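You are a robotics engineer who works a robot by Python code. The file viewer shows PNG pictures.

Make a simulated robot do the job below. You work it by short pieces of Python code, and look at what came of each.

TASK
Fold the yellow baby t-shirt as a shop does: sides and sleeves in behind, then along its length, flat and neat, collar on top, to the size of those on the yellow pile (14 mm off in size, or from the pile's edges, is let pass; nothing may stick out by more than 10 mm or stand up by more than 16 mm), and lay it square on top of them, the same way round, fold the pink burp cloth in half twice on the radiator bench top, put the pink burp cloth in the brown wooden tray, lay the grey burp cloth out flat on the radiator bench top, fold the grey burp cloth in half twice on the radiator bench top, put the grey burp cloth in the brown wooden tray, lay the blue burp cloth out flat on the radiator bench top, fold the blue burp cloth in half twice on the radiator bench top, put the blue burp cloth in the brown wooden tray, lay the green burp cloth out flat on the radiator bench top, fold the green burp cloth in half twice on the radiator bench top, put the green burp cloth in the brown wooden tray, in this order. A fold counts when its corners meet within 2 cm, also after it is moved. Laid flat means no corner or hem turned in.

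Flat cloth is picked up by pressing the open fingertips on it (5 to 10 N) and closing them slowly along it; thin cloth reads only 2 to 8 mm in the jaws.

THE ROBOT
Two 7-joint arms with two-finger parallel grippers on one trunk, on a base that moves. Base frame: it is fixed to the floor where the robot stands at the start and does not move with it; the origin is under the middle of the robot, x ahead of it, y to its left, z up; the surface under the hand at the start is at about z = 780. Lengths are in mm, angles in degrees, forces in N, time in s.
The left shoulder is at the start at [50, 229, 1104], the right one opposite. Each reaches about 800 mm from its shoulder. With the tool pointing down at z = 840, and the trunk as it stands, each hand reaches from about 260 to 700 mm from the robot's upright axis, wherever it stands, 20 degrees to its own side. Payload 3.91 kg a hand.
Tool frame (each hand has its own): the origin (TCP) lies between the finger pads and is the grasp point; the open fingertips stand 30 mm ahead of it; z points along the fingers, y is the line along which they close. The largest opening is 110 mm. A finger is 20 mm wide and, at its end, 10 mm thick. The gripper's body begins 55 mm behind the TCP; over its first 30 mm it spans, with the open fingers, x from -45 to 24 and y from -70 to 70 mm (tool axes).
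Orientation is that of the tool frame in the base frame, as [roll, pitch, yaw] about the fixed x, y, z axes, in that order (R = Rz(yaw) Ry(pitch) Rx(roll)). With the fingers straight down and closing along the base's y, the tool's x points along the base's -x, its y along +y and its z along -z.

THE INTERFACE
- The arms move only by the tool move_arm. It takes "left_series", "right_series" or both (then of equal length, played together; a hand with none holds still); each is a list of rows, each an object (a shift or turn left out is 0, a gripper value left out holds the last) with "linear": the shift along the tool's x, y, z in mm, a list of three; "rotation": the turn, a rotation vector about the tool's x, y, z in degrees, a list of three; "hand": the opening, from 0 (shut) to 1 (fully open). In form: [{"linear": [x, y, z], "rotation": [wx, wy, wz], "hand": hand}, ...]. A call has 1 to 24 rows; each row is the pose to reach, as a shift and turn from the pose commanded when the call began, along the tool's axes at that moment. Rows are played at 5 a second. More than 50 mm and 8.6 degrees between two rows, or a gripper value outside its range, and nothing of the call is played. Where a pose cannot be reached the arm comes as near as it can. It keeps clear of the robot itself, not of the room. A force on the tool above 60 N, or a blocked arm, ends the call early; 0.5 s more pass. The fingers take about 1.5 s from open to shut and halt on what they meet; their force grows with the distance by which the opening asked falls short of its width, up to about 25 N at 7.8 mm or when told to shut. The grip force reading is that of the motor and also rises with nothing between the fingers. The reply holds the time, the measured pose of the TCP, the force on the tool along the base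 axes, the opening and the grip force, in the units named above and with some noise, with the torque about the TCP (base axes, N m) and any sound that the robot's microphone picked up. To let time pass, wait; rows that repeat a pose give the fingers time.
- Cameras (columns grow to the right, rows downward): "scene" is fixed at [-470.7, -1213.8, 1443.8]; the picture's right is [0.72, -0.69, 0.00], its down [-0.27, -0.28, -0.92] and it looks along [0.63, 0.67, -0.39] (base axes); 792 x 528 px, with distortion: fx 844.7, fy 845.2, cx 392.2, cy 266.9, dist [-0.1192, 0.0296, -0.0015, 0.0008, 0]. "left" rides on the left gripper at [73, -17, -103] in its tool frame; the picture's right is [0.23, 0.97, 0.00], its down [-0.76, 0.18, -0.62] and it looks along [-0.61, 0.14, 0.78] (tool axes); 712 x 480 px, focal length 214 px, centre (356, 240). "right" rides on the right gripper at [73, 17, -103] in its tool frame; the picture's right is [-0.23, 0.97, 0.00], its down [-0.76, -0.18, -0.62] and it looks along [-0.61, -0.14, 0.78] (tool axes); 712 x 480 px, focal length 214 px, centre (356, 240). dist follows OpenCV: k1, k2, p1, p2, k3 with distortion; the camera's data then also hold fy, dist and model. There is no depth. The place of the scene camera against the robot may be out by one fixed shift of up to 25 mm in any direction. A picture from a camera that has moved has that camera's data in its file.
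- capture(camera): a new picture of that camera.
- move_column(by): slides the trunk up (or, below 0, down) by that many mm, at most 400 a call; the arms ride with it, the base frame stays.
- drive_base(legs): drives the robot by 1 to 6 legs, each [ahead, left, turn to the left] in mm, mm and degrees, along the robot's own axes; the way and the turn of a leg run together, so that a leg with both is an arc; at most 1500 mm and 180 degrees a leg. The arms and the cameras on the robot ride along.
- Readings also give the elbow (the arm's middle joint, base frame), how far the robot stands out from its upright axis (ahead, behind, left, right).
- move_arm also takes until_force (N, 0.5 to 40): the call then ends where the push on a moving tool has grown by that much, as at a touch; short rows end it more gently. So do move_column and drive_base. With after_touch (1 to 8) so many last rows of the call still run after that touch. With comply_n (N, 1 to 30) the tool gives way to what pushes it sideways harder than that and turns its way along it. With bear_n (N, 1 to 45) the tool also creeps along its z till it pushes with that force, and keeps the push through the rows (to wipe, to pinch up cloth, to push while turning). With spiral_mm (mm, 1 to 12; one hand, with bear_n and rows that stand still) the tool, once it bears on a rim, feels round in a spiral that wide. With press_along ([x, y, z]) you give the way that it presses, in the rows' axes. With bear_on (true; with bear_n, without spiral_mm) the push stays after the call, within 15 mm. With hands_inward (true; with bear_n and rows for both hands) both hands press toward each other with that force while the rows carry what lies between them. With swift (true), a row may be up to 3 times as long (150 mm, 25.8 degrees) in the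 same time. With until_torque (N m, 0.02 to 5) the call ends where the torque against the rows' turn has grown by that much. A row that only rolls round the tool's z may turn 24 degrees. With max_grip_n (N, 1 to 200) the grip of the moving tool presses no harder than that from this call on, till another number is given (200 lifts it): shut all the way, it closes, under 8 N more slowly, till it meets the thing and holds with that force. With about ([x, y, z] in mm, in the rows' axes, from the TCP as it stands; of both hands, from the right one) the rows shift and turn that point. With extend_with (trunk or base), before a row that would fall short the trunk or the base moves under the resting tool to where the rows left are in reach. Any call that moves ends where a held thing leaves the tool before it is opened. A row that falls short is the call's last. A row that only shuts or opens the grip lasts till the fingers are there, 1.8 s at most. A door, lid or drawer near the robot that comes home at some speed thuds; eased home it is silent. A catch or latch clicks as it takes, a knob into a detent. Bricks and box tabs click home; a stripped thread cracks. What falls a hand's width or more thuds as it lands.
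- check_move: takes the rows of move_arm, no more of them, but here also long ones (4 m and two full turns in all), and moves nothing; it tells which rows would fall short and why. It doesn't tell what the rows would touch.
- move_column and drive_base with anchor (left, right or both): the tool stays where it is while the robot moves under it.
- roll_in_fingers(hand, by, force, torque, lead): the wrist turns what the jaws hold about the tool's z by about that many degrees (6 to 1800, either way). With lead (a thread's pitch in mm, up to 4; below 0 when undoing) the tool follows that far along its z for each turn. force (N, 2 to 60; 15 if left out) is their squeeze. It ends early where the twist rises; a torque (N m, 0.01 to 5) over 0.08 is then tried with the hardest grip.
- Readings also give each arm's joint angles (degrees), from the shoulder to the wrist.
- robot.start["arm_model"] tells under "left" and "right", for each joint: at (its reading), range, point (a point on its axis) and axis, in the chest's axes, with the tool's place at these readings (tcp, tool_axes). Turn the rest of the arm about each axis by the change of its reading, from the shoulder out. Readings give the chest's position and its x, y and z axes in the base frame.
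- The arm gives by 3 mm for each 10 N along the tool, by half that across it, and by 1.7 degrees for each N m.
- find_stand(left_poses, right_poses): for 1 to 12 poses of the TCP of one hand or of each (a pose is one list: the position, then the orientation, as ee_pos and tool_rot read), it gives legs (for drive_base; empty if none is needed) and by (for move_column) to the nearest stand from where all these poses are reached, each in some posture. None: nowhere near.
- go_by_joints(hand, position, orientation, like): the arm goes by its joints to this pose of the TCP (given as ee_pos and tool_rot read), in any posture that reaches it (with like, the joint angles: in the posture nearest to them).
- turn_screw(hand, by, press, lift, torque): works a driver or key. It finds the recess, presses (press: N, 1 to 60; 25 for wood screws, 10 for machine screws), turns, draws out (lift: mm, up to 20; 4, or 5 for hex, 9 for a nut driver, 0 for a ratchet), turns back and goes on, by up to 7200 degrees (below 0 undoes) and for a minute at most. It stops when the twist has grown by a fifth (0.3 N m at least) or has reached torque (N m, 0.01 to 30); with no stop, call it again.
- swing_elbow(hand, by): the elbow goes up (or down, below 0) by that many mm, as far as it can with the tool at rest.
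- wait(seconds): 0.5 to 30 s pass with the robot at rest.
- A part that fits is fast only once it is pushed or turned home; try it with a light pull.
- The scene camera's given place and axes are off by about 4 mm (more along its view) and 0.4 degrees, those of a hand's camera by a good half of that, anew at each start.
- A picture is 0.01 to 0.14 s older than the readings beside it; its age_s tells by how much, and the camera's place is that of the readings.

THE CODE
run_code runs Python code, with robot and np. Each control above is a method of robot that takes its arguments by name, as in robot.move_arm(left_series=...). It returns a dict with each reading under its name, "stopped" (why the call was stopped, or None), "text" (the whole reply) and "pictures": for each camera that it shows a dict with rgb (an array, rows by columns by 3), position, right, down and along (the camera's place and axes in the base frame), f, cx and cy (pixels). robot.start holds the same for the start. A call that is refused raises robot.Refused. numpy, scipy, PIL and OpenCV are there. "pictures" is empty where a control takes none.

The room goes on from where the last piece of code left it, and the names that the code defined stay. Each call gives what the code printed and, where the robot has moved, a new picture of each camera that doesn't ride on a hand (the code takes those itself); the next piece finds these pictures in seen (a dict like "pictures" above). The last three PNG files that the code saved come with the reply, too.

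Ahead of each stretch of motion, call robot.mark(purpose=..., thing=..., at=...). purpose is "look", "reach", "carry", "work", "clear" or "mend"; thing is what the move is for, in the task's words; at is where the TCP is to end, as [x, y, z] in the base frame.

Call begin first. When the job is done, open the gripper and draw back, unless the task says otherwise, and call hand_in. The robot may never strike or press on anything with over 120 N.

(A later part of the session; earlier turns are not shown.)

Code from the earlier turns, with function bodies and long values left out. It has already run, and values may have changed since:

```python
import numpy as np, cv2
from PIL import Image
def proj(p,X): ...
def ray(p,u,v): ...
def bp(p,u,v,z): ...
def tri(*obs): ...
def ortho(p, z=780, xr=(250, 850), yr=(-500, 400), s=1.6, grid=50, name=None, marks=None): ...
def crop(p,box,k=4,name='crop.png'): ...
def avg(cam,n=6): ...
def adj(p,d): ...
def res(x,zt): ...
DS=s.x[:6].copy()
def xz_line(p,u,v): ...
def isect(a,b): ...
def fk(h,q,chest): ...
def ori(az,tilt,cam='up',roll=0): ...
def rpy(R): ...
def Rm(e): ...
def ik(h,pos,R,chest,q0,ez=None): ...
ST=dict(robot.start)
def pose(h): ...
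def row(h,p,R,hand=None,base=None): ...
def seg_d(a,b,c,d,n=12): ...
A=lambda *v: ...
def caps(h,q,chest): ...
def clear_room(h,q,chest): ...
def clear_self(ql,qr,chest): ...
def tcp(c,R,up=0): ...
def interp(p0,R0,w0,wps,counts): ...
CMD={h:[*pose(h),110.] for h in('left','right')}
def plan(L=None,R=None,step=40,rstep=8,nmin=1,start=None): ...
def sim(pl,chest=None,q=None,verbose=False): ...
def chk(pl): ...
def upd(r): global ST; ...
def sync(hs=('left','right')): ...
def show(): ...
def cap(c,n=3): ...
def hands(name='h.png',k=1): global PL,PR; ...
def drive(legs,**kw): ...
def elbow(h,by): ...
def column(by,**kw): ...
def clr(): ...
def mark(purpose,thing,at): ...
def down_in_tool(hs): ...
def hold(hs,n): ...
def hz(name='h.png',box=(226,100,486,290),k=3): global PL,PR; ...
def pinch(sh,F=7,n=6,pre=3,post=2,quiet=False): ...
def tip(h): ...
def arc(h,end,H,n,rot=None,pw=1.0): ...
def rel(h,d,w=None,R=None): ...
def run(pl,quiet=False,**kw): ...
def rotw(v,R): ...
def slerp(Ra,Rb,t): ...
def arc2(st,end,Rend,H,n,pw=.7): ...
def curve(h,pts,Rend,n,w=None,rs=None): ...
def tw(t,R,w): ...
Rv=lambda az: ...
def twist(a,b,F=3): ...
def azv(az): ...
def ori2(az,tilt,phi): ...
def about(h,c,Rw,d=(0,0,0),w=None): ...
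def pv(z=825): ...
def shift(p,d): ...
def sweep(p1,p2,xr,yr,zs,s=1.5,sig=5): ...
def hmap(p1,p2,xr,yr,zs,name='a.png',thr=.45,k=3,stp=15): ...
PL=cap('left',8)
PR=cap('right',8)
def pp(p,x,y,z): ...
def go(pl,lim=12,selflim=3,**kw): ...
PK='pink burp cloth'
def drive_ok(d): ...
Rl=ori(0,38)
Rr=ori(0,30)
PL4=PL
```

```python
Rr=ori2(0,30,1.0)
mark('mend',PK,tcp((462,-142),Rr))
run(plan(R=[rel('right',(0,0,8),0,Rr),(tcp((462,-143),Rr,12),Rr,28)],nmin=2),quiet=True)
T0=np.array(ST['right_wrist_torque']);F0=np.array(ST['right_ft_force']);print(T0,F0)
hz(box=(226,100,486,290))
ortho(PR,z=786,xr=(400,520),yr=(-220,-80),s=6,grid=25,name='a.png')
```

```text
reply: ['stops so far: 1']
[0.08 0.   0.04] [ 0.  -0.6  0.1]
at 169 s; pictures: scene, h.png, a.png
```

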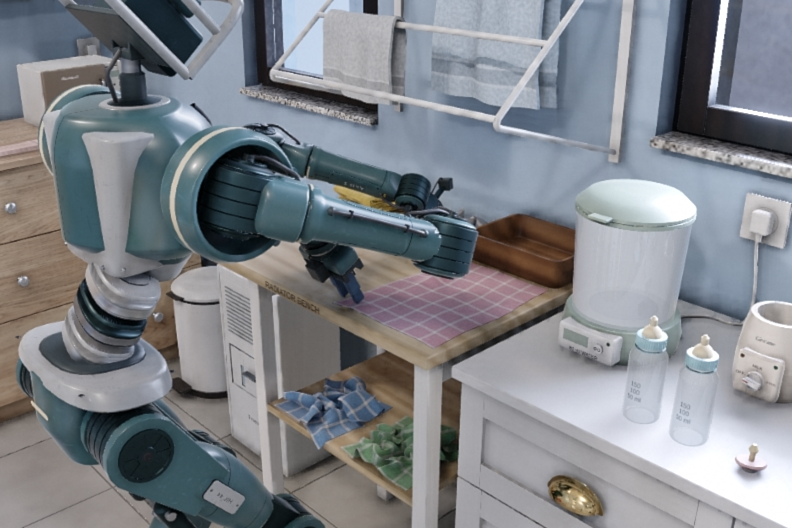

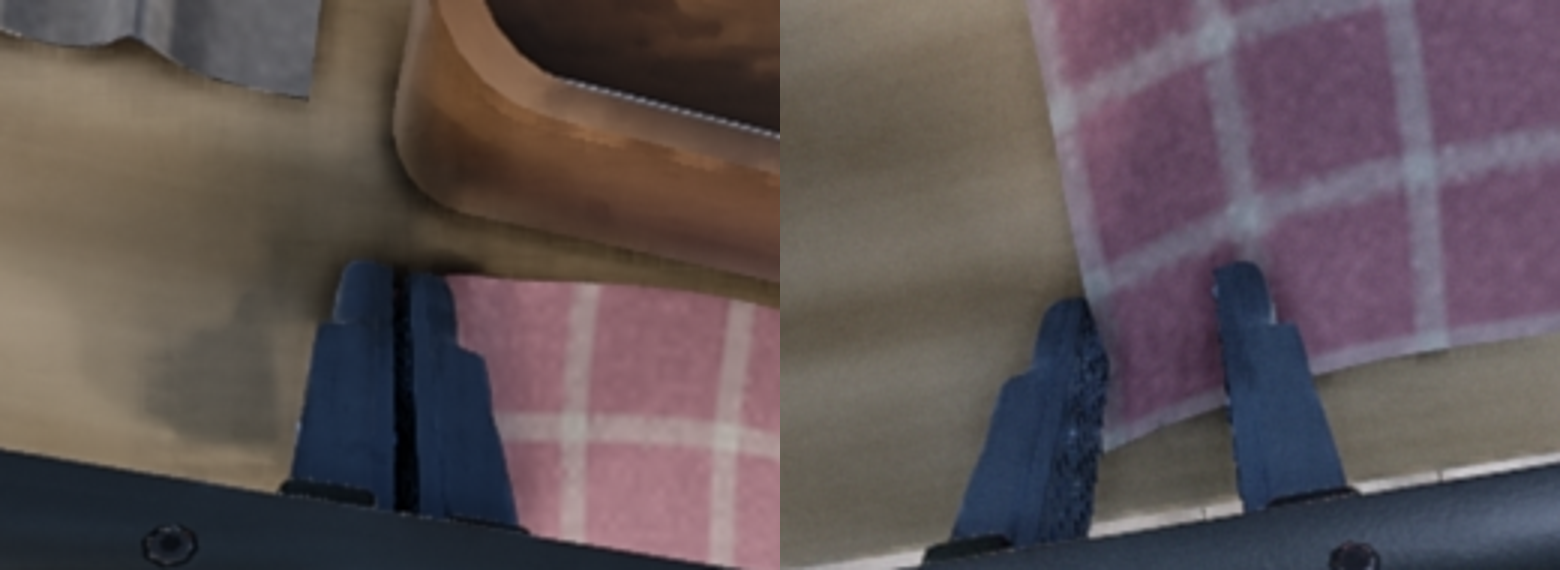

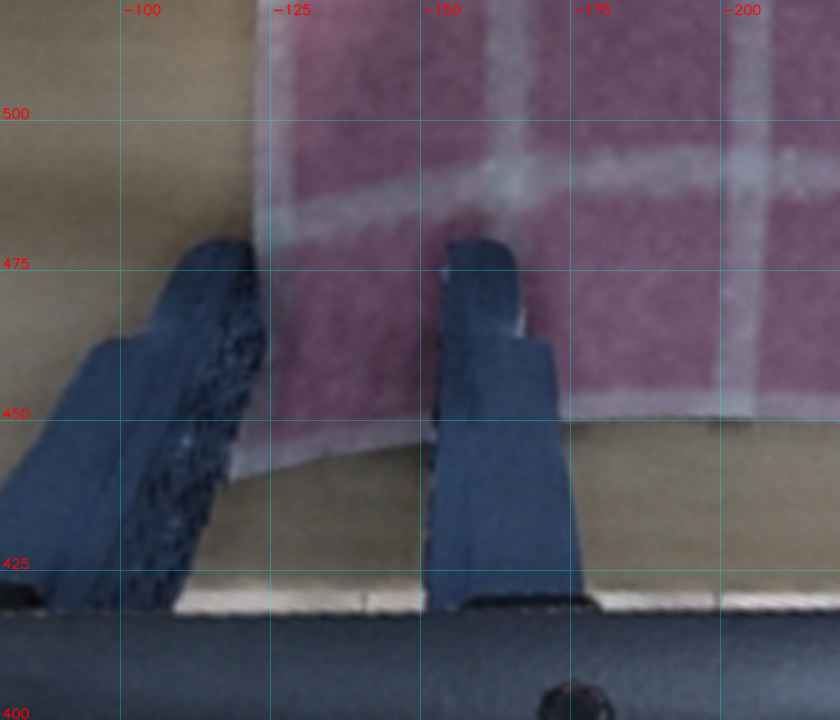

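```python
def cap(c,n=3):
    p=avg(c,n)
    if c=='scene':return adj(p,DS)
    return shift(p,2.8*np.asarray(p['right']) if c=='right' else 2.5*np.asarray(p['down']))
mark('mend',PK,tcp((462,-146),Rr))
run(plan(R=[(tcp((462,-146),Rr,5),Rr,28)],step=12),quiet=True)
r=run(hold(['right'],5),bear_n=8,press_along=down_in_tool(['right']))
def balance(h,T0,F0):
    T=np.array(ST[h+'_wrist_torque'])-T0;F=np.array(ST[h+'_ft_force'])-F0;p,R=pose(h)
    Tt=T*1000-np.cross(30*R[:,2],F);n=R[:,1];ax=np.cross(n,A(0,0,1))
    print(h,'F',F.round(1),'load offset along tool y',round(Tt@ax/F[2],1),'tool y',n.round(2))
balance('right',T0,F0)
hz(box=(226,100,486,290))
```

```text
reply: ['stops so far: 1']
  reply: ['stops so far: 1']
t 171.0 stopped None base [70.0, -87.2, -0.1] chest [68.9, -89.1, 1102.7]
  left [733.5, -147.5, 806.0] [179.8, -38.5, -0.1] F [-1.3, 0.7, 8.2] w 2.0 g 12.8 elb [413.1, 58.1, 1038.0] q [78, -12, -105, 36, -123, 52, 66] err [ 0.2 -0.2  0. ]
  right [453.8, -146.4, 814.8] [-179.1, -30.2, -0.4] F [-0.8, -0.8, 8.2] w 28.0 g 0.1 elb [383.0, -448.1, 999.3] q [69, 28, -96, 125, -144, 91, 98] err [0. 0. 0.]
[(103, 'fore', 'bar'), (163, 'elbow', 'steril')] (52, 'fore', 'cam')
right F [-0.8 -0.2  8.1] load offset along tool y 17.0 tool y [ 0.   -1.   -0.01]
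at 171 s; pictures: scene, h.png
```

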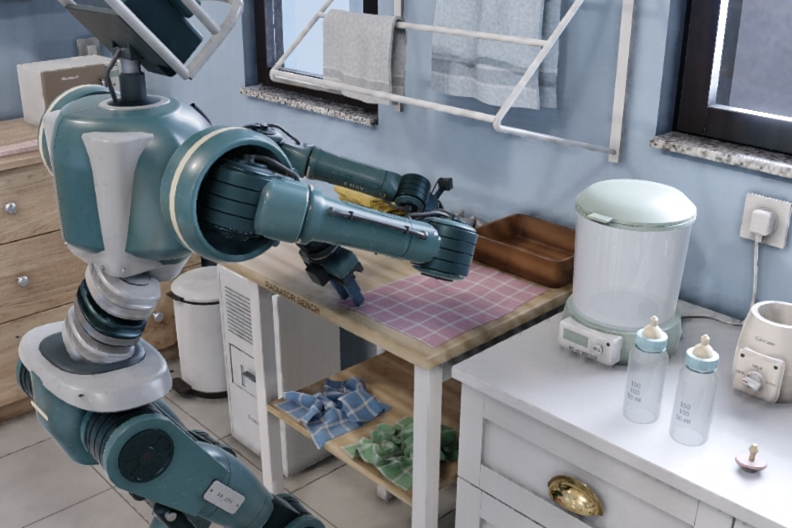

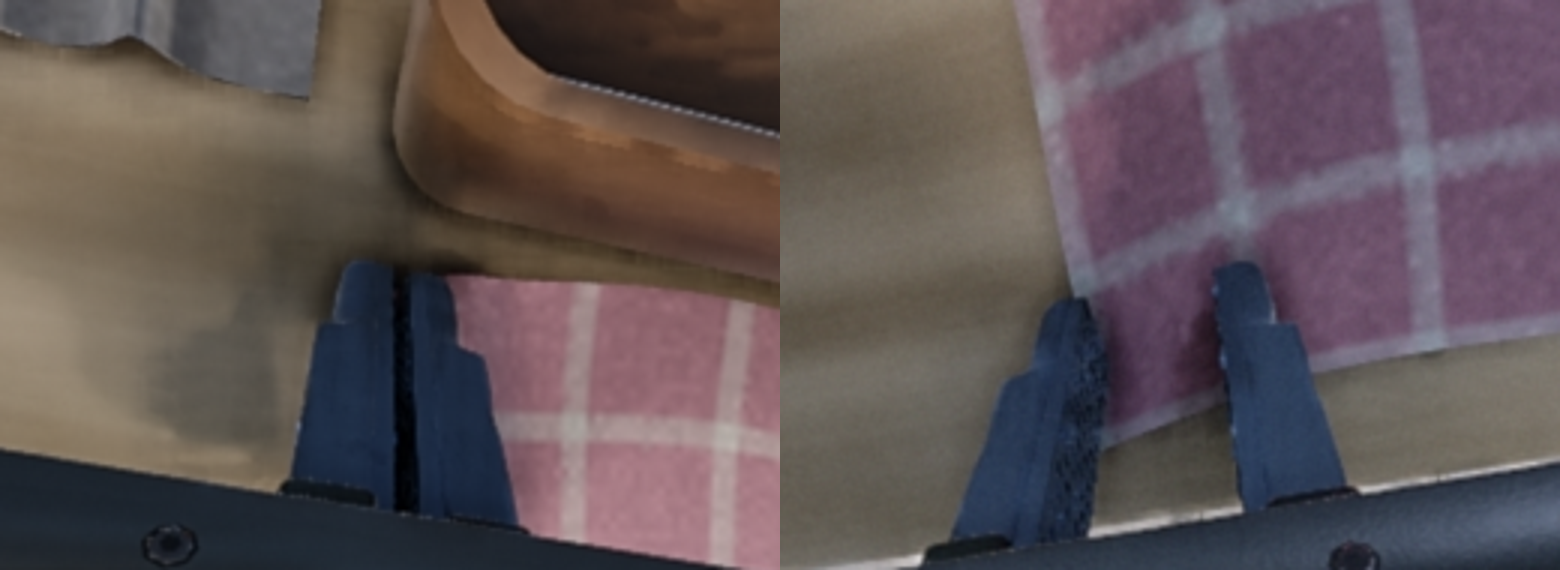

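```python
def roll_about_tip(h,deg):
    p,R,w=CMD[h];ax=np.cross(R[:,1],A(0,0,1));ax/=np.linalg.norm(ax);t=tip(h);R2=rotw(ax*deg,R);return tw(t,R2,w)
s=roll_about_tip('right',0.5);print(s[1][:,1])
r=run({'right':[s]*4},bear_n=8,press_along=down_in_tool(['right']))
balance('right',T0,F0)
```

```text
[ 9.20576343e-04 -9.99987819e-01 -4.84919030e-03]
  reply: ['stops so far: 1']
t 172.0 stopped None base [70.0, -87.3, -0.1] chest [69.0, -89.1, 1102.7]
  left [733.5, -147.5, 806.0] [179.8, -38.5, -0.2] F [-1.5, 0.8, 8.1] w 2.0 g 12.4 elb [413.1, 58.1, 1038.0] q [78, -12, -105, 36, -123, 52, 66] err [ 0.2 -0.2  0. ]
  right [453.7, -146.0, 814.6] [-179.7, -30.3, -0.1] F [0.1, -1.5, 8.0] w 28.0 g 0.2 elb [383.7, -445.8, 998.9] q [69, 28, -96, 125, -144, 92, 98] err [0. 0. 0.]
[(103, 'fore', 'bar'), (163, 'elbow', 'steril')] (51, 'fore', 'cam')
right F [ 0.1 -0.9  7.9] load offset along tool y 13.6 tool y [ 0. -1. -0.]
at 172 s; pictures: scene
```

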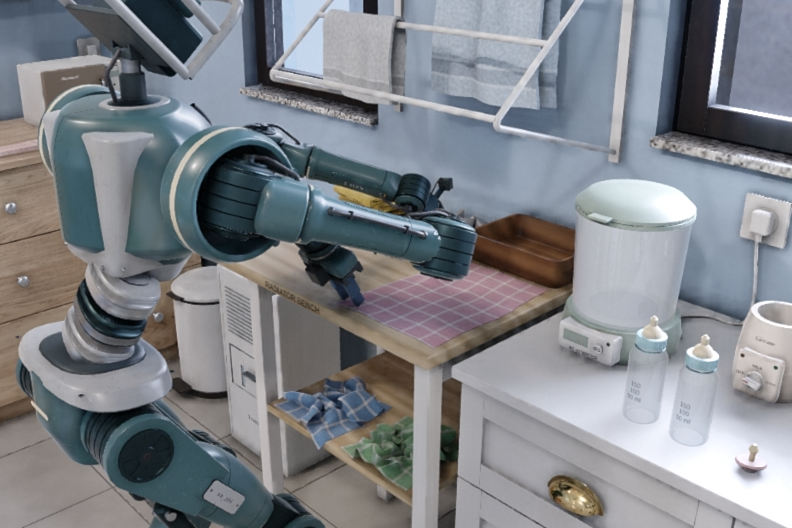

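```python
Rr=ori2(0,30,0.3)
mark('mend',PK,tcp((460,-133),Rr))
run(plan(R=[rel('right',(0,3,7),28,Rr),(tcp((460,-133),Rr,10),Rr,28),(tcp((460,-133),Rr,5),Rr,28)],step=12),quiet=True)
r=pinch({'right':(0,-12,0)},F=8,pre=3,n=8)
hz(box=(226,100,486,290))
```

```text
reply: ['stops so far: 1']
  reply: ['stops so far: 1']
t 180.6 stopped None base [70.0, -87.2, -0.1] chest [69.0, -89.0, 1102.7]
  left [733.5, -147.5, 806.0] [179.8, -38.5, -0.1] F [-1.4, 0.7, 8.1] w 2.0 g 12.4 elb [413.1, 58.1, 1038.0] q [78, -12, -105, 36, -123, 52, 66] err [ 0.2 -0.2  0. ]
  right [452.4, -143.6, 814.5] [-179.2, -29.8, -0.5] F [0.3, 0.3, 7.7] w 4.2 g 8.6 elb [383.0, -445.1, 995.8] q [68, 28, -96, 124, -144, 92, 98] err [0. 0. 0.]
[(103, 'fore', 'bar'), (163, 'elbow', 'steril')] (51, 'fore', 'cam')
right contact z 784.5
at 181 s; pictures: scene, h.png
```

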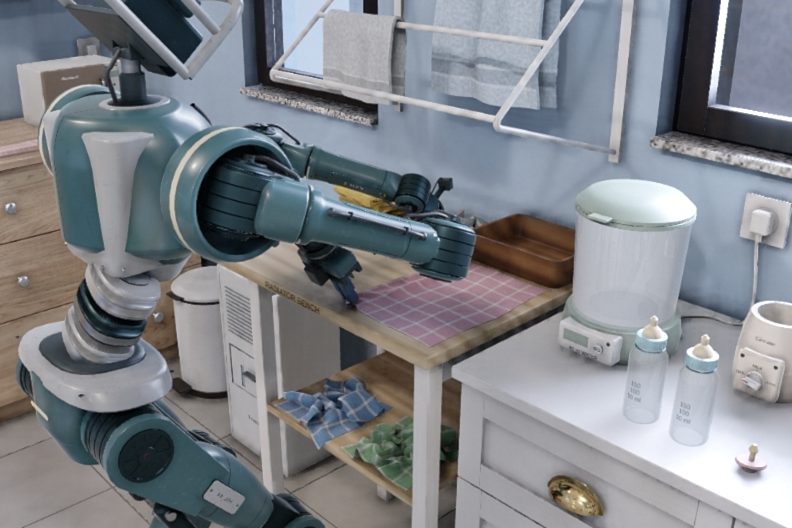

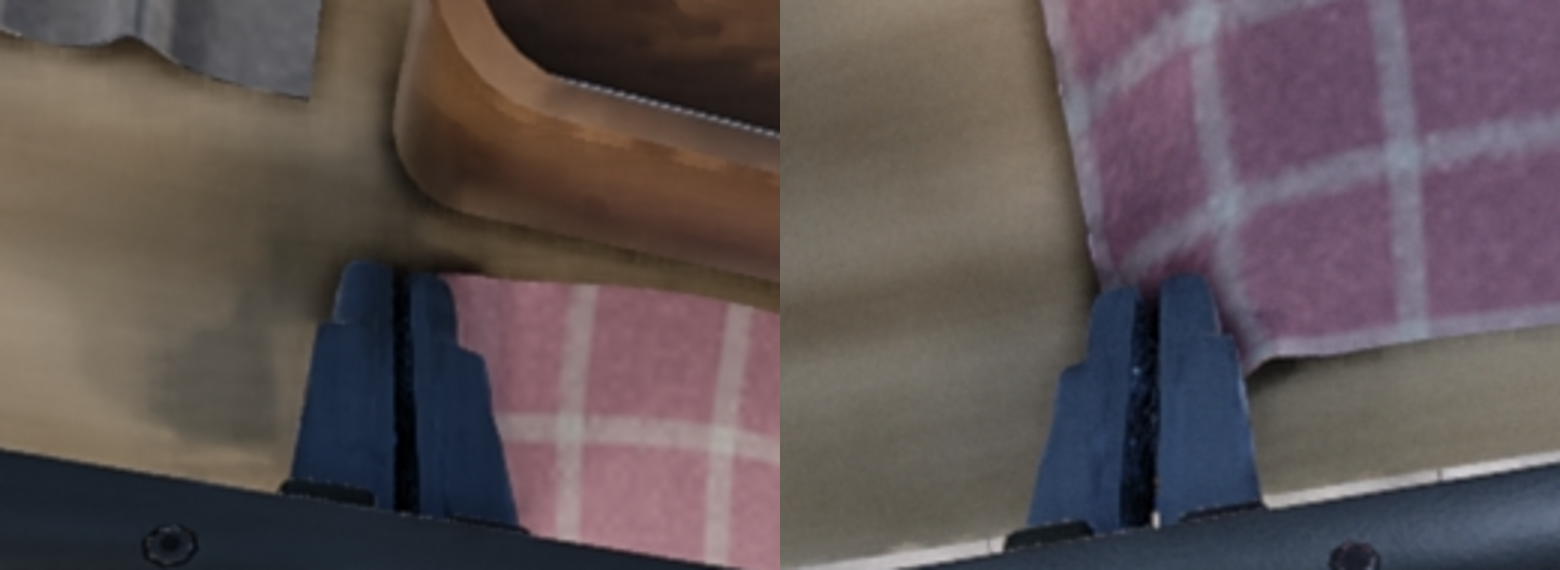

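```python
sync();tl,tr=tip('left'),tip('right');print(tl,tr)
pl={'left':curve('left',[tl+[-1,14,16],tl+[-3,70,26],tl+[-5,150,30]],CMD['left'][1],9),'right':curve('right',[tr+[-1,14,16],tr+[-3,70,26],tr+[-5,150,30]],CMD['right'][1],9)}
mark('work',PK,pl['left'][-1][0])
go(pl)
hands()
S=cap('scene');crop(S,(290,200,570,370),5,'b.png')
a=ortho(PL,z=779,xr=(400,800),yr=(-280,40),s=2.2,grid=25)
b=ortho(PR,z=786,xr=(400,800),yr=(-280,40),s=2.2,grid=25)
Image.fromarray(np.hstack([a,b])).save('a.png')
```

```text
[ 752.17511411 -147.63731396  782.52189833] [ 467.31085314 -143.31124368  788.46957399]
{'left': (72, 'fore', 'bar'), 'right': (143, 'elbow', 'rstrut'), 'self': (53, 'fore', 'cam')}
  reply: ['stops so far: 1']
t 182.9 stopped None base [70.0, -87.3, -0.1] chest [70.1, -89.5, 1103.5]
  left [728.1, 2.6, 832.7] [179.9, -38.0, -0.2] F [-0.8, -0.1, 0.0] w 2.0 g 12.9 elb [419.1, 216.9, 1072.1] q [85, 18, -105, 70, -126, 53, 70] err [0. 0. 0.]
  right [447.2, 4.4, 839.9] [-179.5, -29.3, -0.4] F [0.3, -0.8, 0.2] w 2.5 g 5.0 elb [414.8, -291.1, 1009.2] q [72, -1, -94, 103, -136, 98, 104] err [0. 0. 0.]
[(75, 'fore', 'bar'), (137, 'elbow', 'bar')] (57, 'fore', 'cam')
at 183 s; pictures: scene, h.png, b.png, a.png
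```

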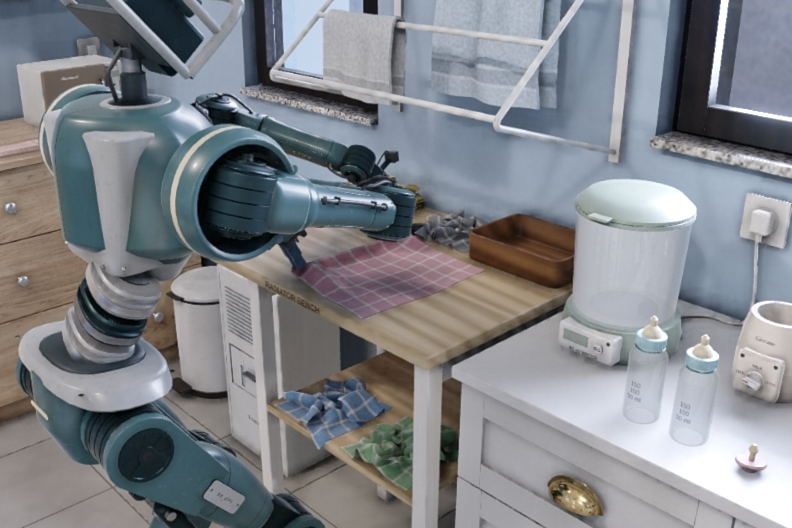

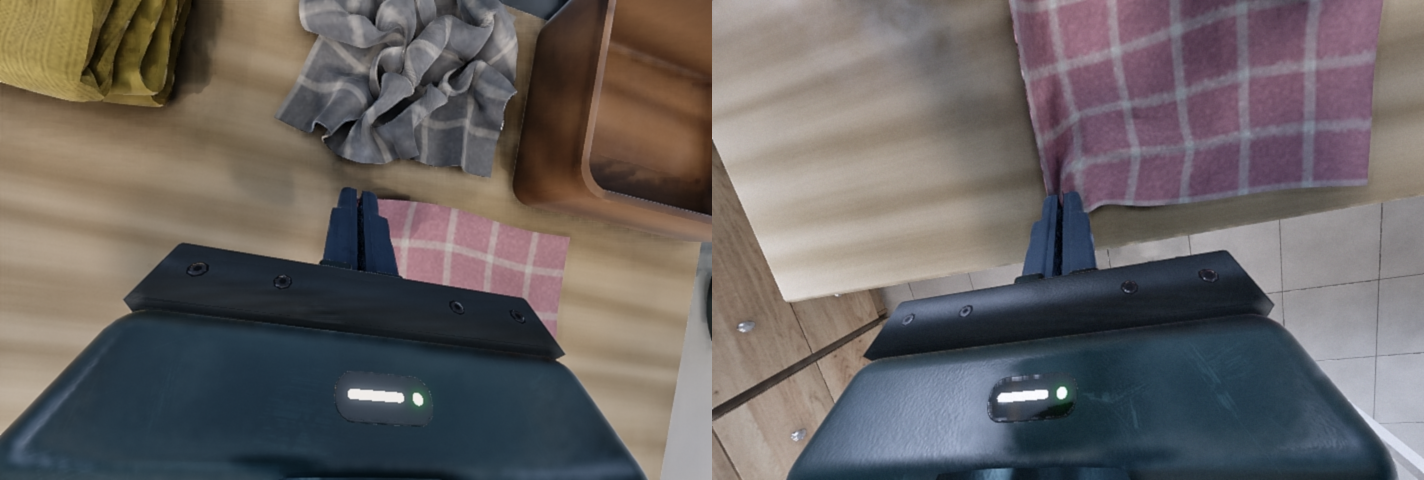

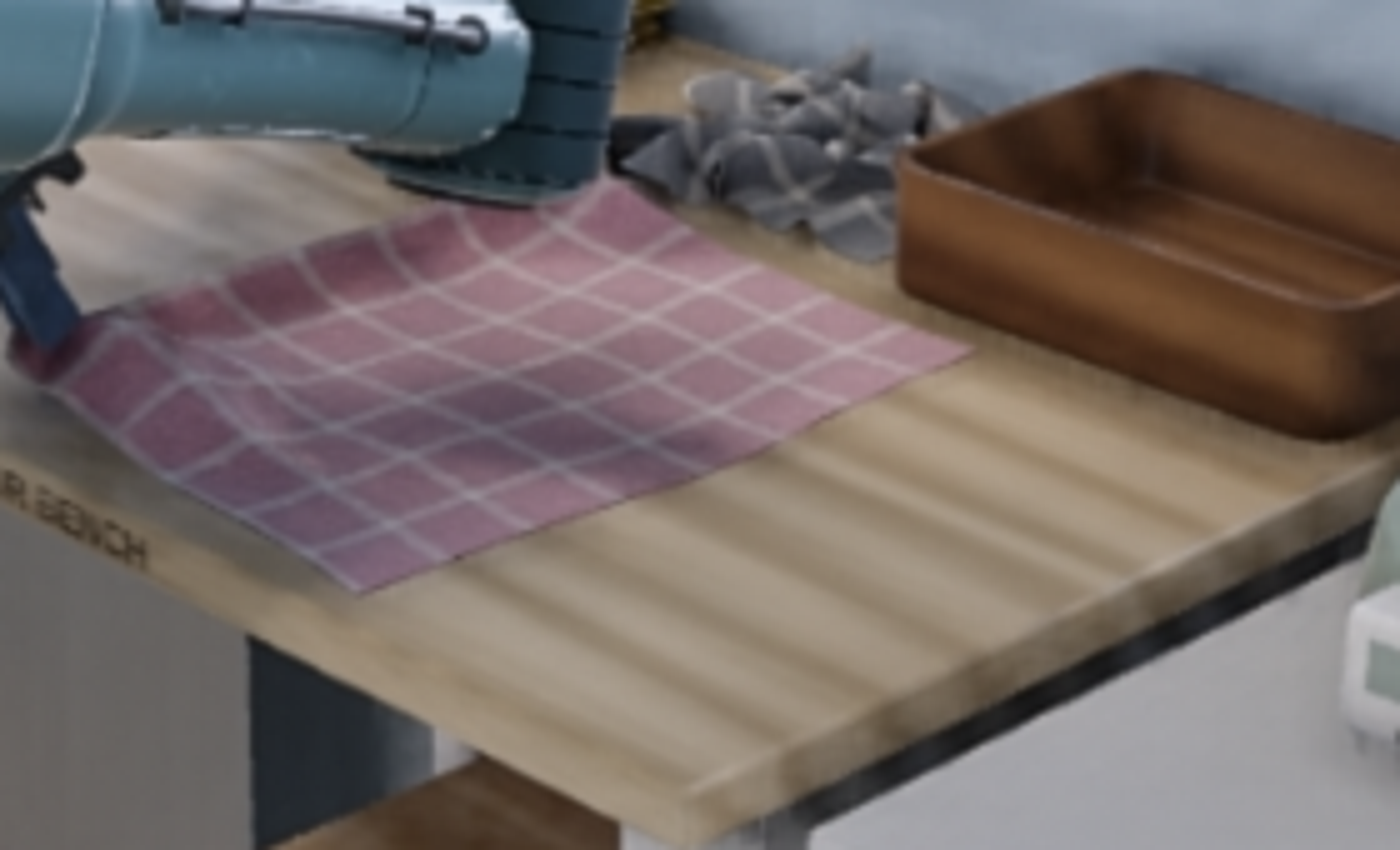

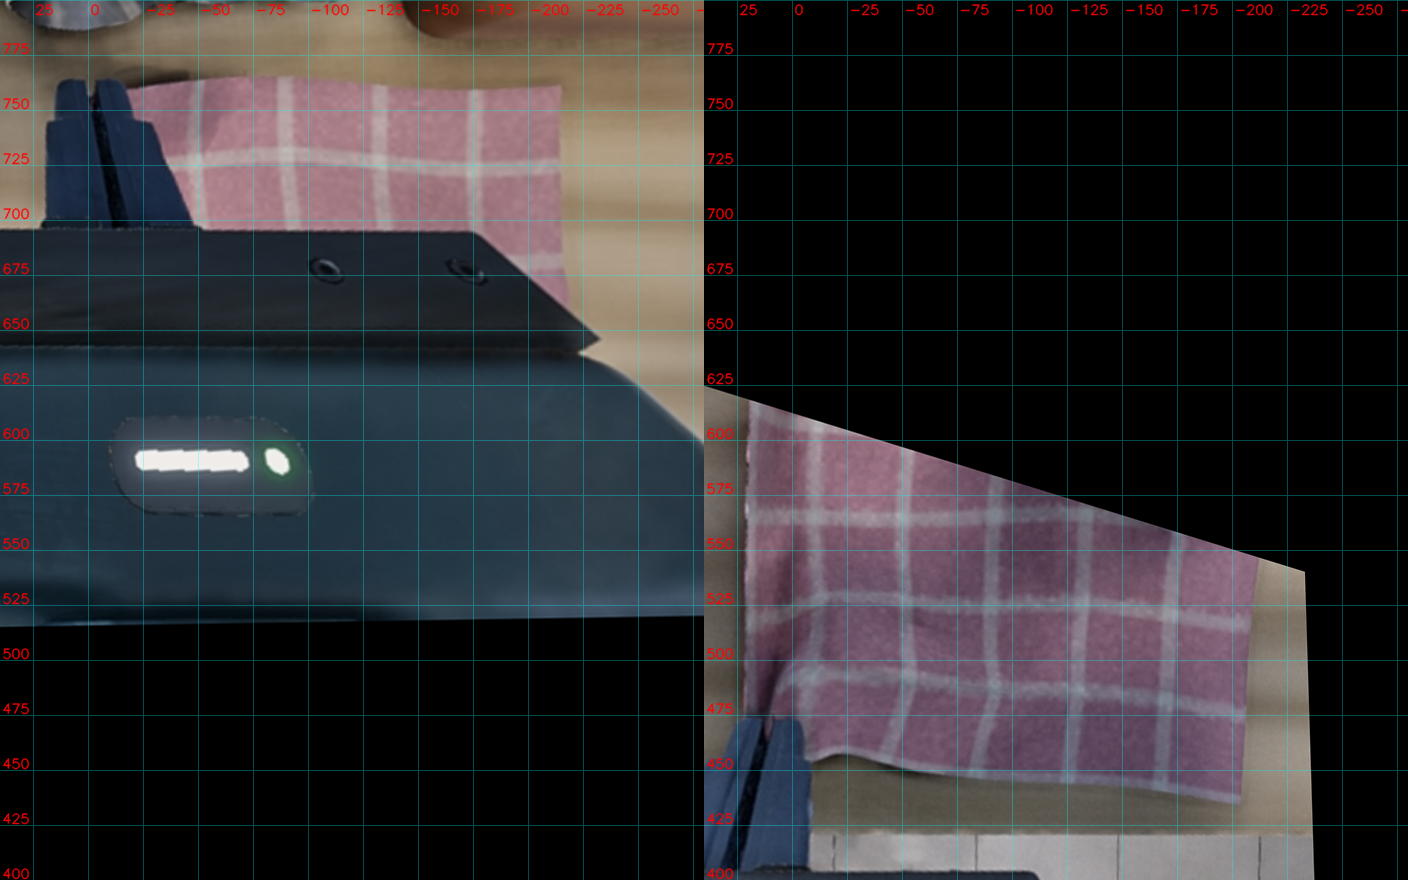

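```python
tl,tr=tip('left'),tip('right')
pl={'left':curve('left',[tl+[0,55,0],tl+[0,110,4]],CMD['left'][1],5),'right':curve('right',[tr+[-3,55,0],tr+[-6,110,4]],CMD['right'][1],5)}
mark('work',PK,pl['left'][-1][0])
go(pl)
hands()
a=ortho(PL,z=779,xr=(400,800),yr=(-180,140),s=2.2,grid=25)
b=ortho(PR,z=786,xr=(400,800),yr=(-180,140),s=2.2,grid=25)
Image.fromarray(np.hstack([a,b])).save('a.png');print(tip('left'),tip('right'))
```

```text
{'left': (74, 'fore', 'bar'), 'right': (139, 'elbow', 'bar'), 'self': (49, 'fore', 'cam')}
  reply: ['stops so far: 1']
t 184.4 stopped None base [70.0, -87.3, -0.1] chest [70.1, -89.5, 1103.2]
  left [727.3, 112.5, 836.7] [180.0, -37.9, -0.3] F [-1.6, -0.2, 0.0] w 2.0 g 12.2 elb [389.1, 292.9, 1081.1] q [87, 33, -106, 76, -123, 47, 61] err [-0.8 -0.1  0. ]
  right [441.1, 114.4, 844.1] [-179.5, -29.3, -0.4] F [1.3, -0.7, -0.1] w 2.5 g 5.5 elb [386.0, -185.0, 1015.0] q [72, -22, -93, 79, -136, 95, 100] err [-0.1  0.   0.2]
[(73, 'fore', 'bar'), (157, 'elbow', 'bar')] (49, 'fore', 'cam')
[746.56952083 112.48316878 813.0597134 ] [455.88238443 114.5592984  817.738918  ]
at 185 s; pictures: scene, h.png, a.png
```

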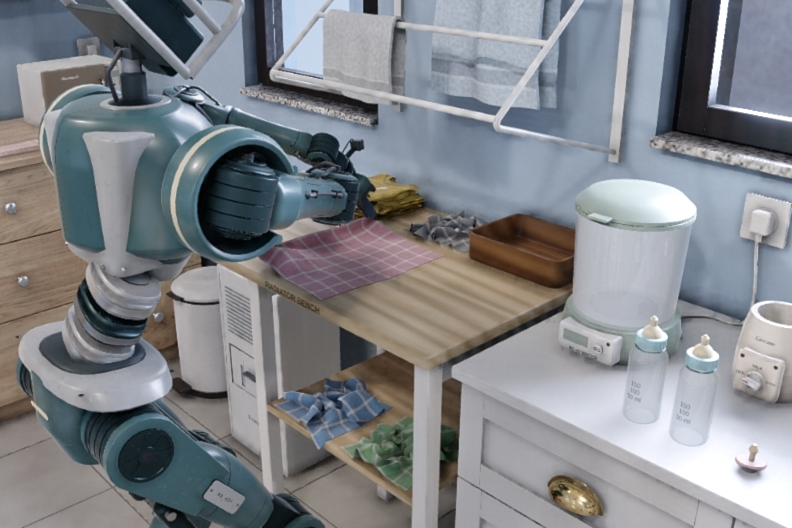

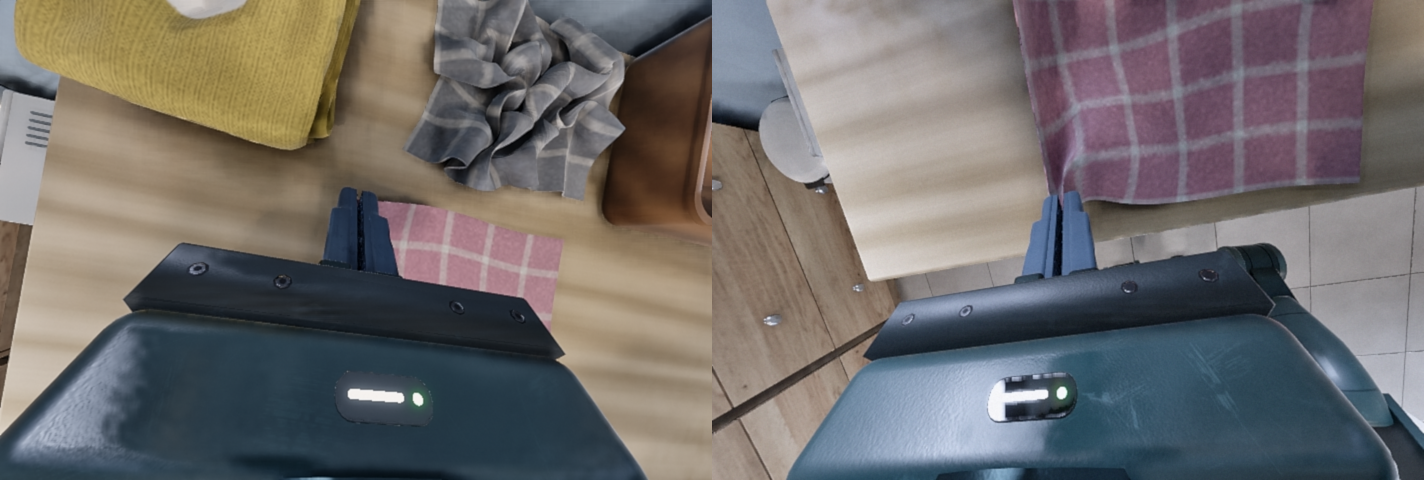

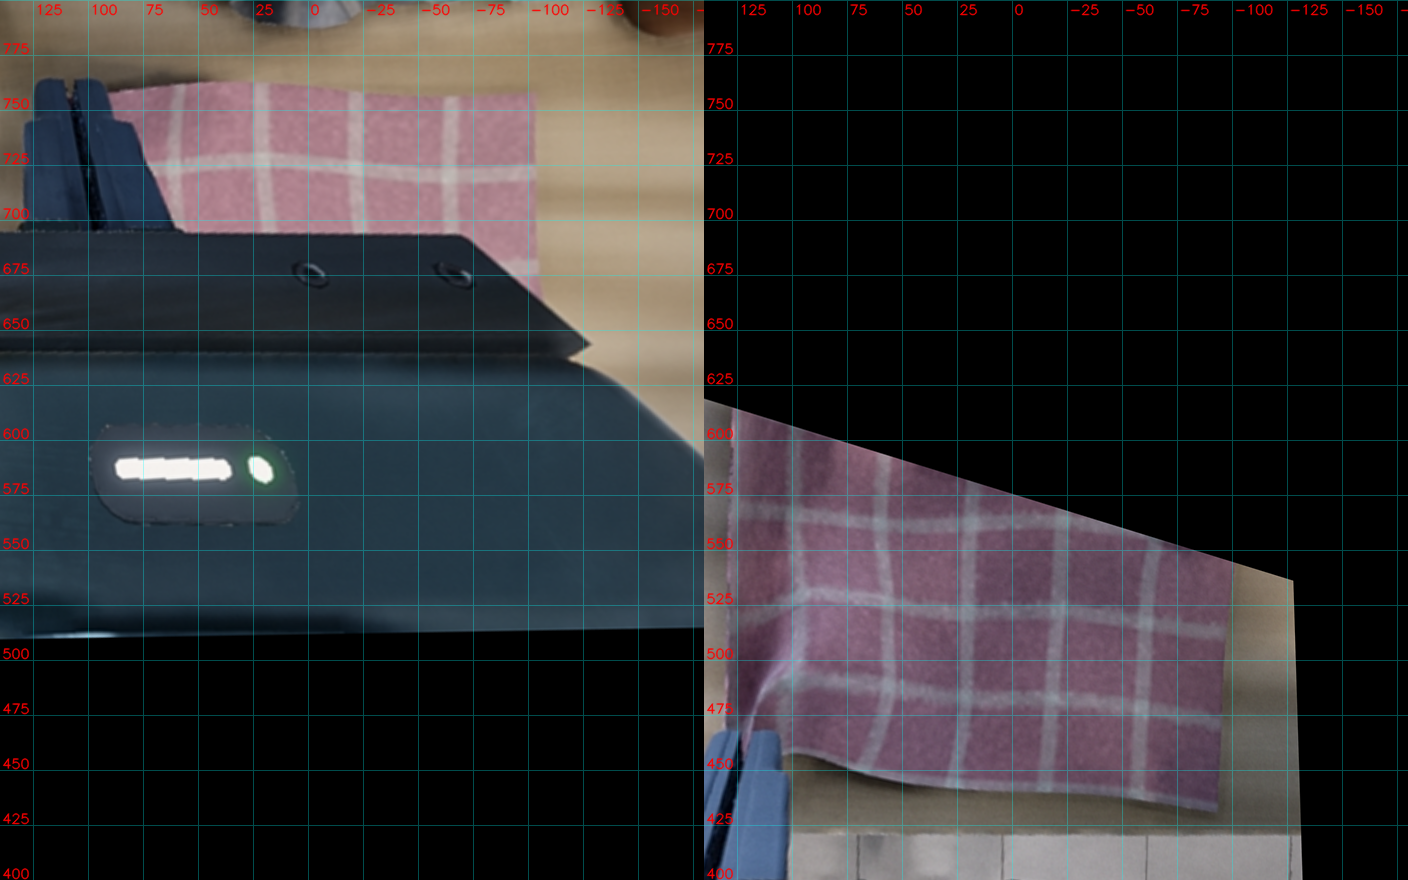

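```python
tl,tr=tip('left'),tip('right')
Rle=rotw((16,0,0),ori(-6,38));Rre=rotw((32,0,0),ori(0,30))
pl={'left':curve('left',[(747,85,842),(747,30,858),(748,-40,838),(748,-88,800)],Rle,14),'right':curve('right',[(458,88,848),(458,36,864),(459,-28,843),(459,-68,807)],Rre,14)}
mark('work',PK,pl['left'][-1][0])
go(pl)
hands()
S=cap('scene');crop(S,(250,190,530,360),5,'b.png')
def two(xl,yl,xr_,yr_,s=4,zl=779,zr=786,name='a.png'):
    a=ortho(PL,z=zl,xr=xl,yr=yl,s=s,grid=25);b=ortho(PR,z=zr,xr=xr_,yr=yr_,s=s,grid=25)
    Image.fromarray(np.hstack([a,b])).save(name);print('cams',PL['position'].round(),PR['position'].round(),'tips',tip('left').round(1),tip('right').round(1))
two((640,800),(-140,50),(400,560),(-140,50))
```

```text
{'left': (35, 'fore', 'bar'), 'right': (134, 'elbow', 'bar'), 'self': (53, 'fore', 'cam')}
  reply: ['stops so far: 1']
t 187.9 stopped None base [70.0, -87.2, -0.1] chest [70.0, -89.4, 1103.4]
  left [729.8, -92.3, 823.0] [-160.4, -34.6, -17.4] F [-1.5, 0.3, 0.7] w 2.0 g 12.5 elb [424.0, 93.1, 1059.9] q [83, -5, -109, 47, -124, 62, 58] err [ 0.2  0.4 -0.3]
  right [444.4, -82.3, 828.8] [-144.1, -25.4, -17.1] F [0.8, -0.8, -0.2] w 2.5 g 4.5 elb [353.9, -470.1, 965.1] q [59, 33, -90, 128, -156, 67, 110] err [ 0.4 -0.5 -0.2]
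[(83, 'fore', 'bar'), (184, 'elbow', 'steril')] (85, 'fore', 'cam')
cams [ 724. -111.  949.] [ 455. -165.  925.] tips [748. -88. 800.] [459. -68. 807.]
at 188 s; pictures: scene, h.png, b.png, a.png
```

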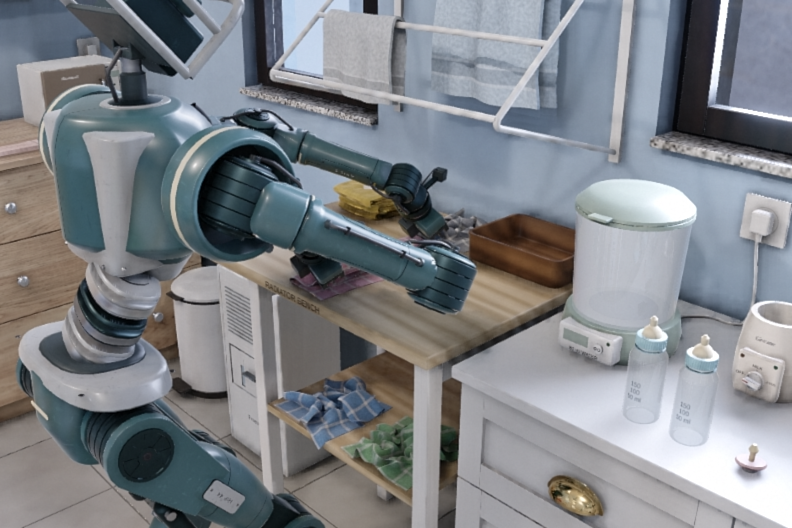

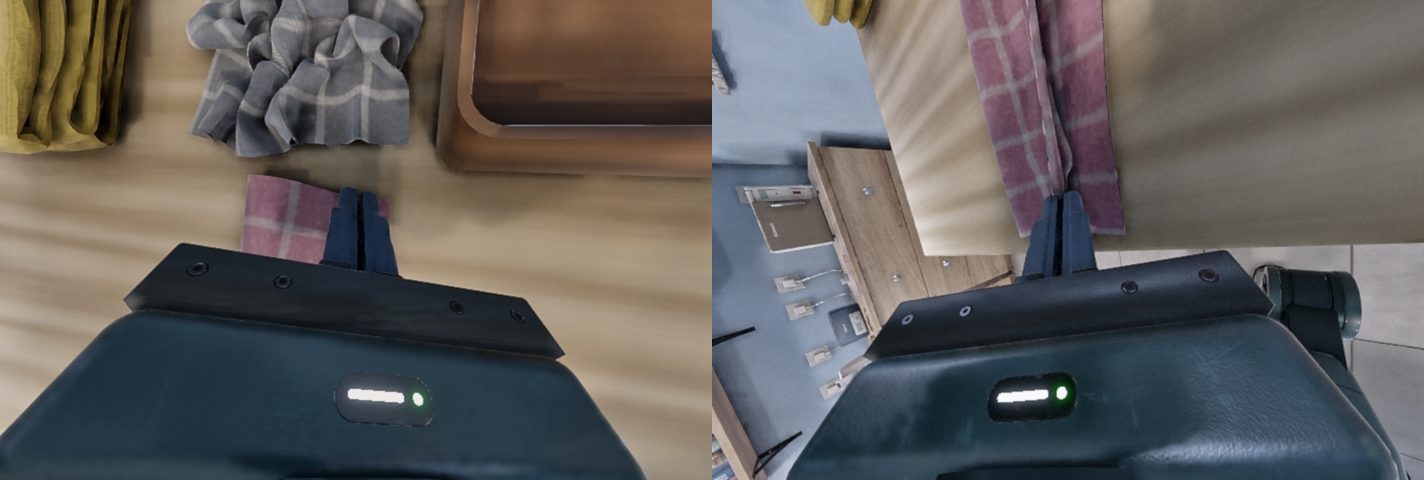

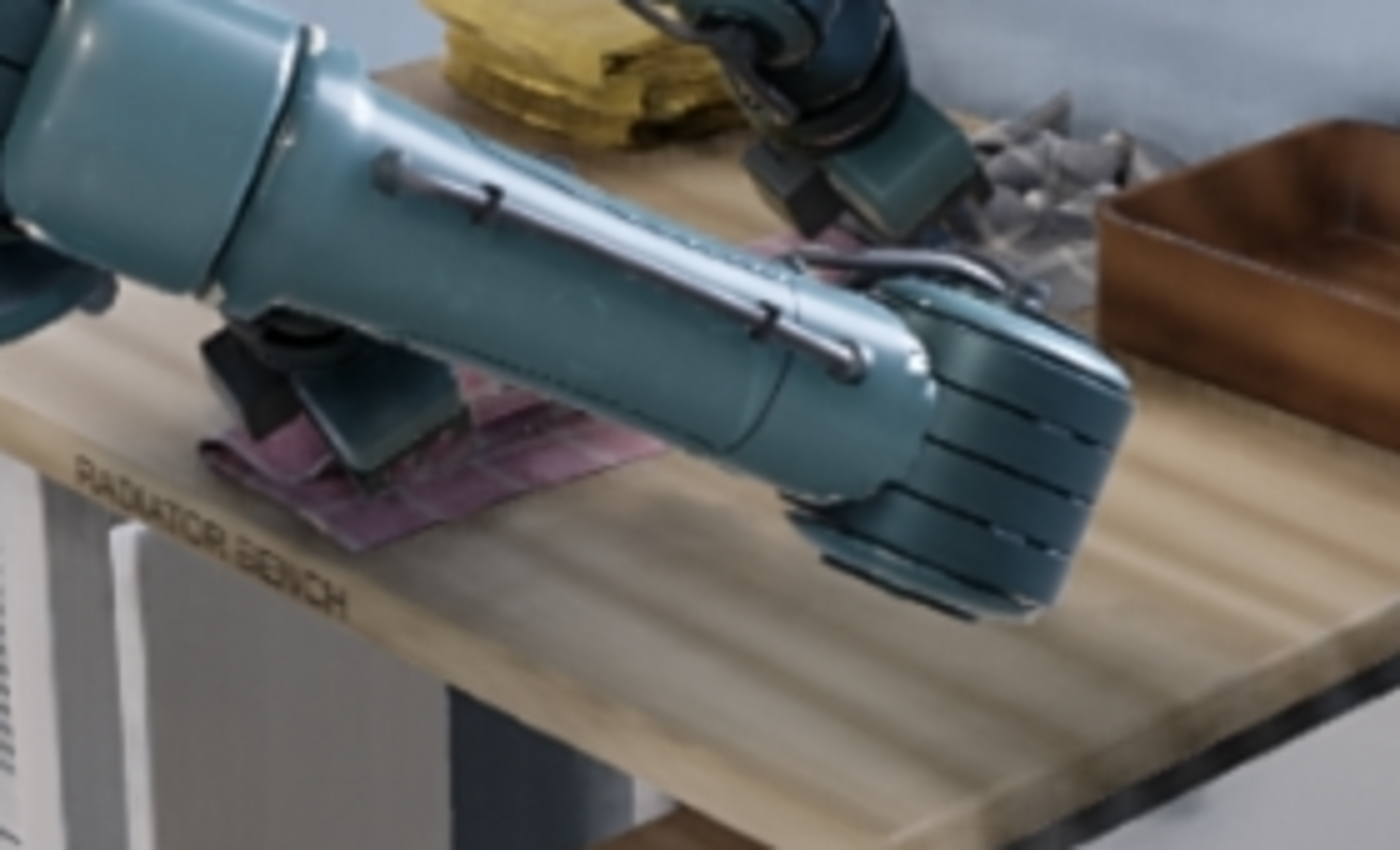

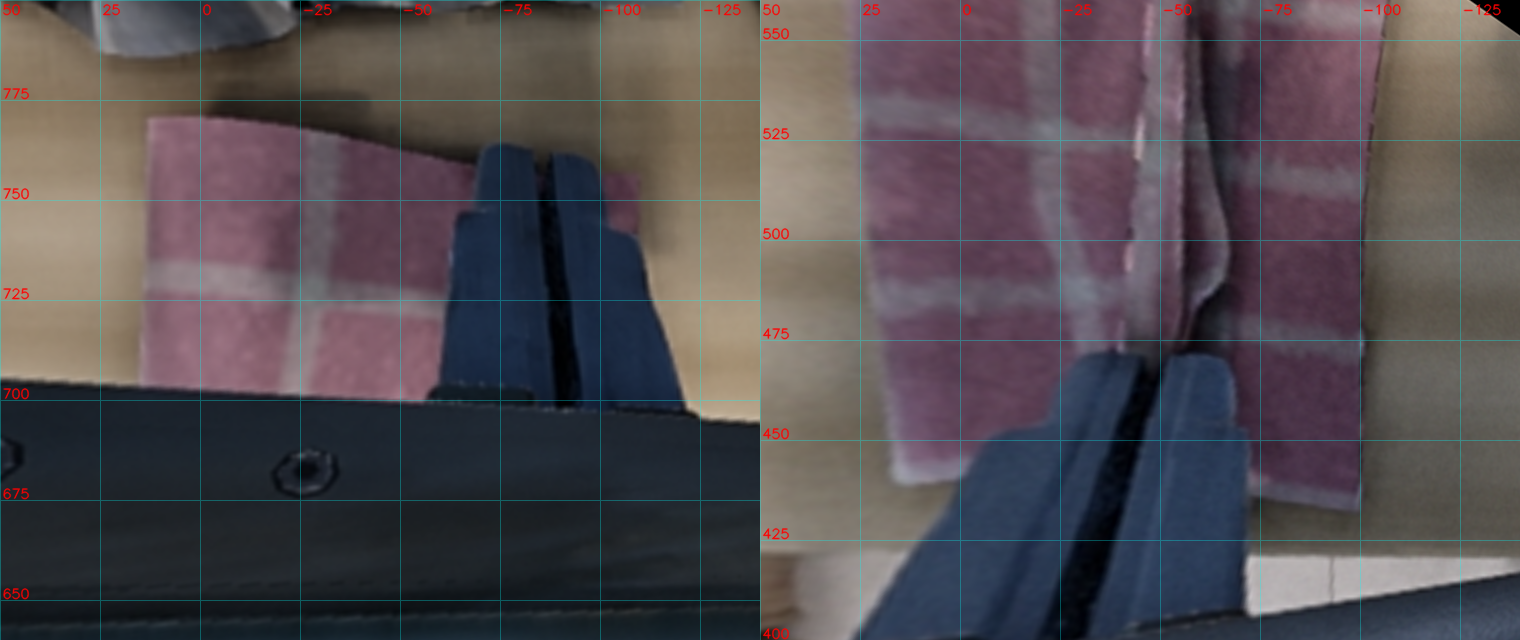

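```python
tl,tr=tip('left'),tip('right')
pl=plan(L=[tw(tl+[-2,2,-6],Rle,0),tw(tl+[-2,-10,-8],Rle,24),tw(tl+[-2,-42,-6],Rle,24),tw(tl+[-6,-40,40],rotw((-10,0,0),Rle),24)],
        R=[tw(tr+[2,3,-6],Rre,0),tw(tr+[2,-9,-7],Rre,24),tw(tr+[2,-48,-5],Rre,24),tw(tr+[0,-50,45],rotw((-20,0,0),Rre),24)],step=14,nmin=2)
pl['left'][:2]=[(p,R,0) for p,R,w in pl['left'][:2]];pl['right'][:2]=[(p,R,0) for p,R,w in pl['right'][:2]]
mark('clear',PK,pl['left'][-1][0])
go(pl)
hands()
S=cap('scene');crop(S,(250,190,530,360),5,'b.png')
two((640,800),(-140,50),(400,560),(-140,50))
```

```text
{'left': (54, 'fore', 'bar'), 'right': (158, 'cam', 'bar'), 'self': (70, 'fore', 'cam')}
  reply: ['stops so far: 1']
t 190.7 stopped None base [70.0, -87.3, -0.1] chest [70.1, -89.5, 1103.8]
  left [724.1, -128.1, 863.5] [-172.4, -37.1, -10.1] F [-0.3, 0.0, 0.2] w 24.2 g 0.0 elb [426.8, 97.0, 1082.8] q [87, -4, -105, 52, -120, 60, 63] err [ 0.5  0.5 -0.2]
  right [443.7, -123.7, 877.1] [-166.3, -29.8, -6.7] F [-0.2, -0.7, -0.3] w 24.0 g 0.0 elb [387.0, -454.9, 1023.0] q [73, 30, -90, 132, -138, 89, 104] err [-0.3 -0.3 -0.3]
[(52, 'fore', 'bar'), (158, 'cam', 'bar')] (71, 'fore', 'cam')
cams [ 718. -124.  991.] [ 454. -168.  996.] tips [ 742. -128.  840.] [ 459. -118.  852.]
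at 191 s; pictures: scene, h.png, b.png, a.png
```

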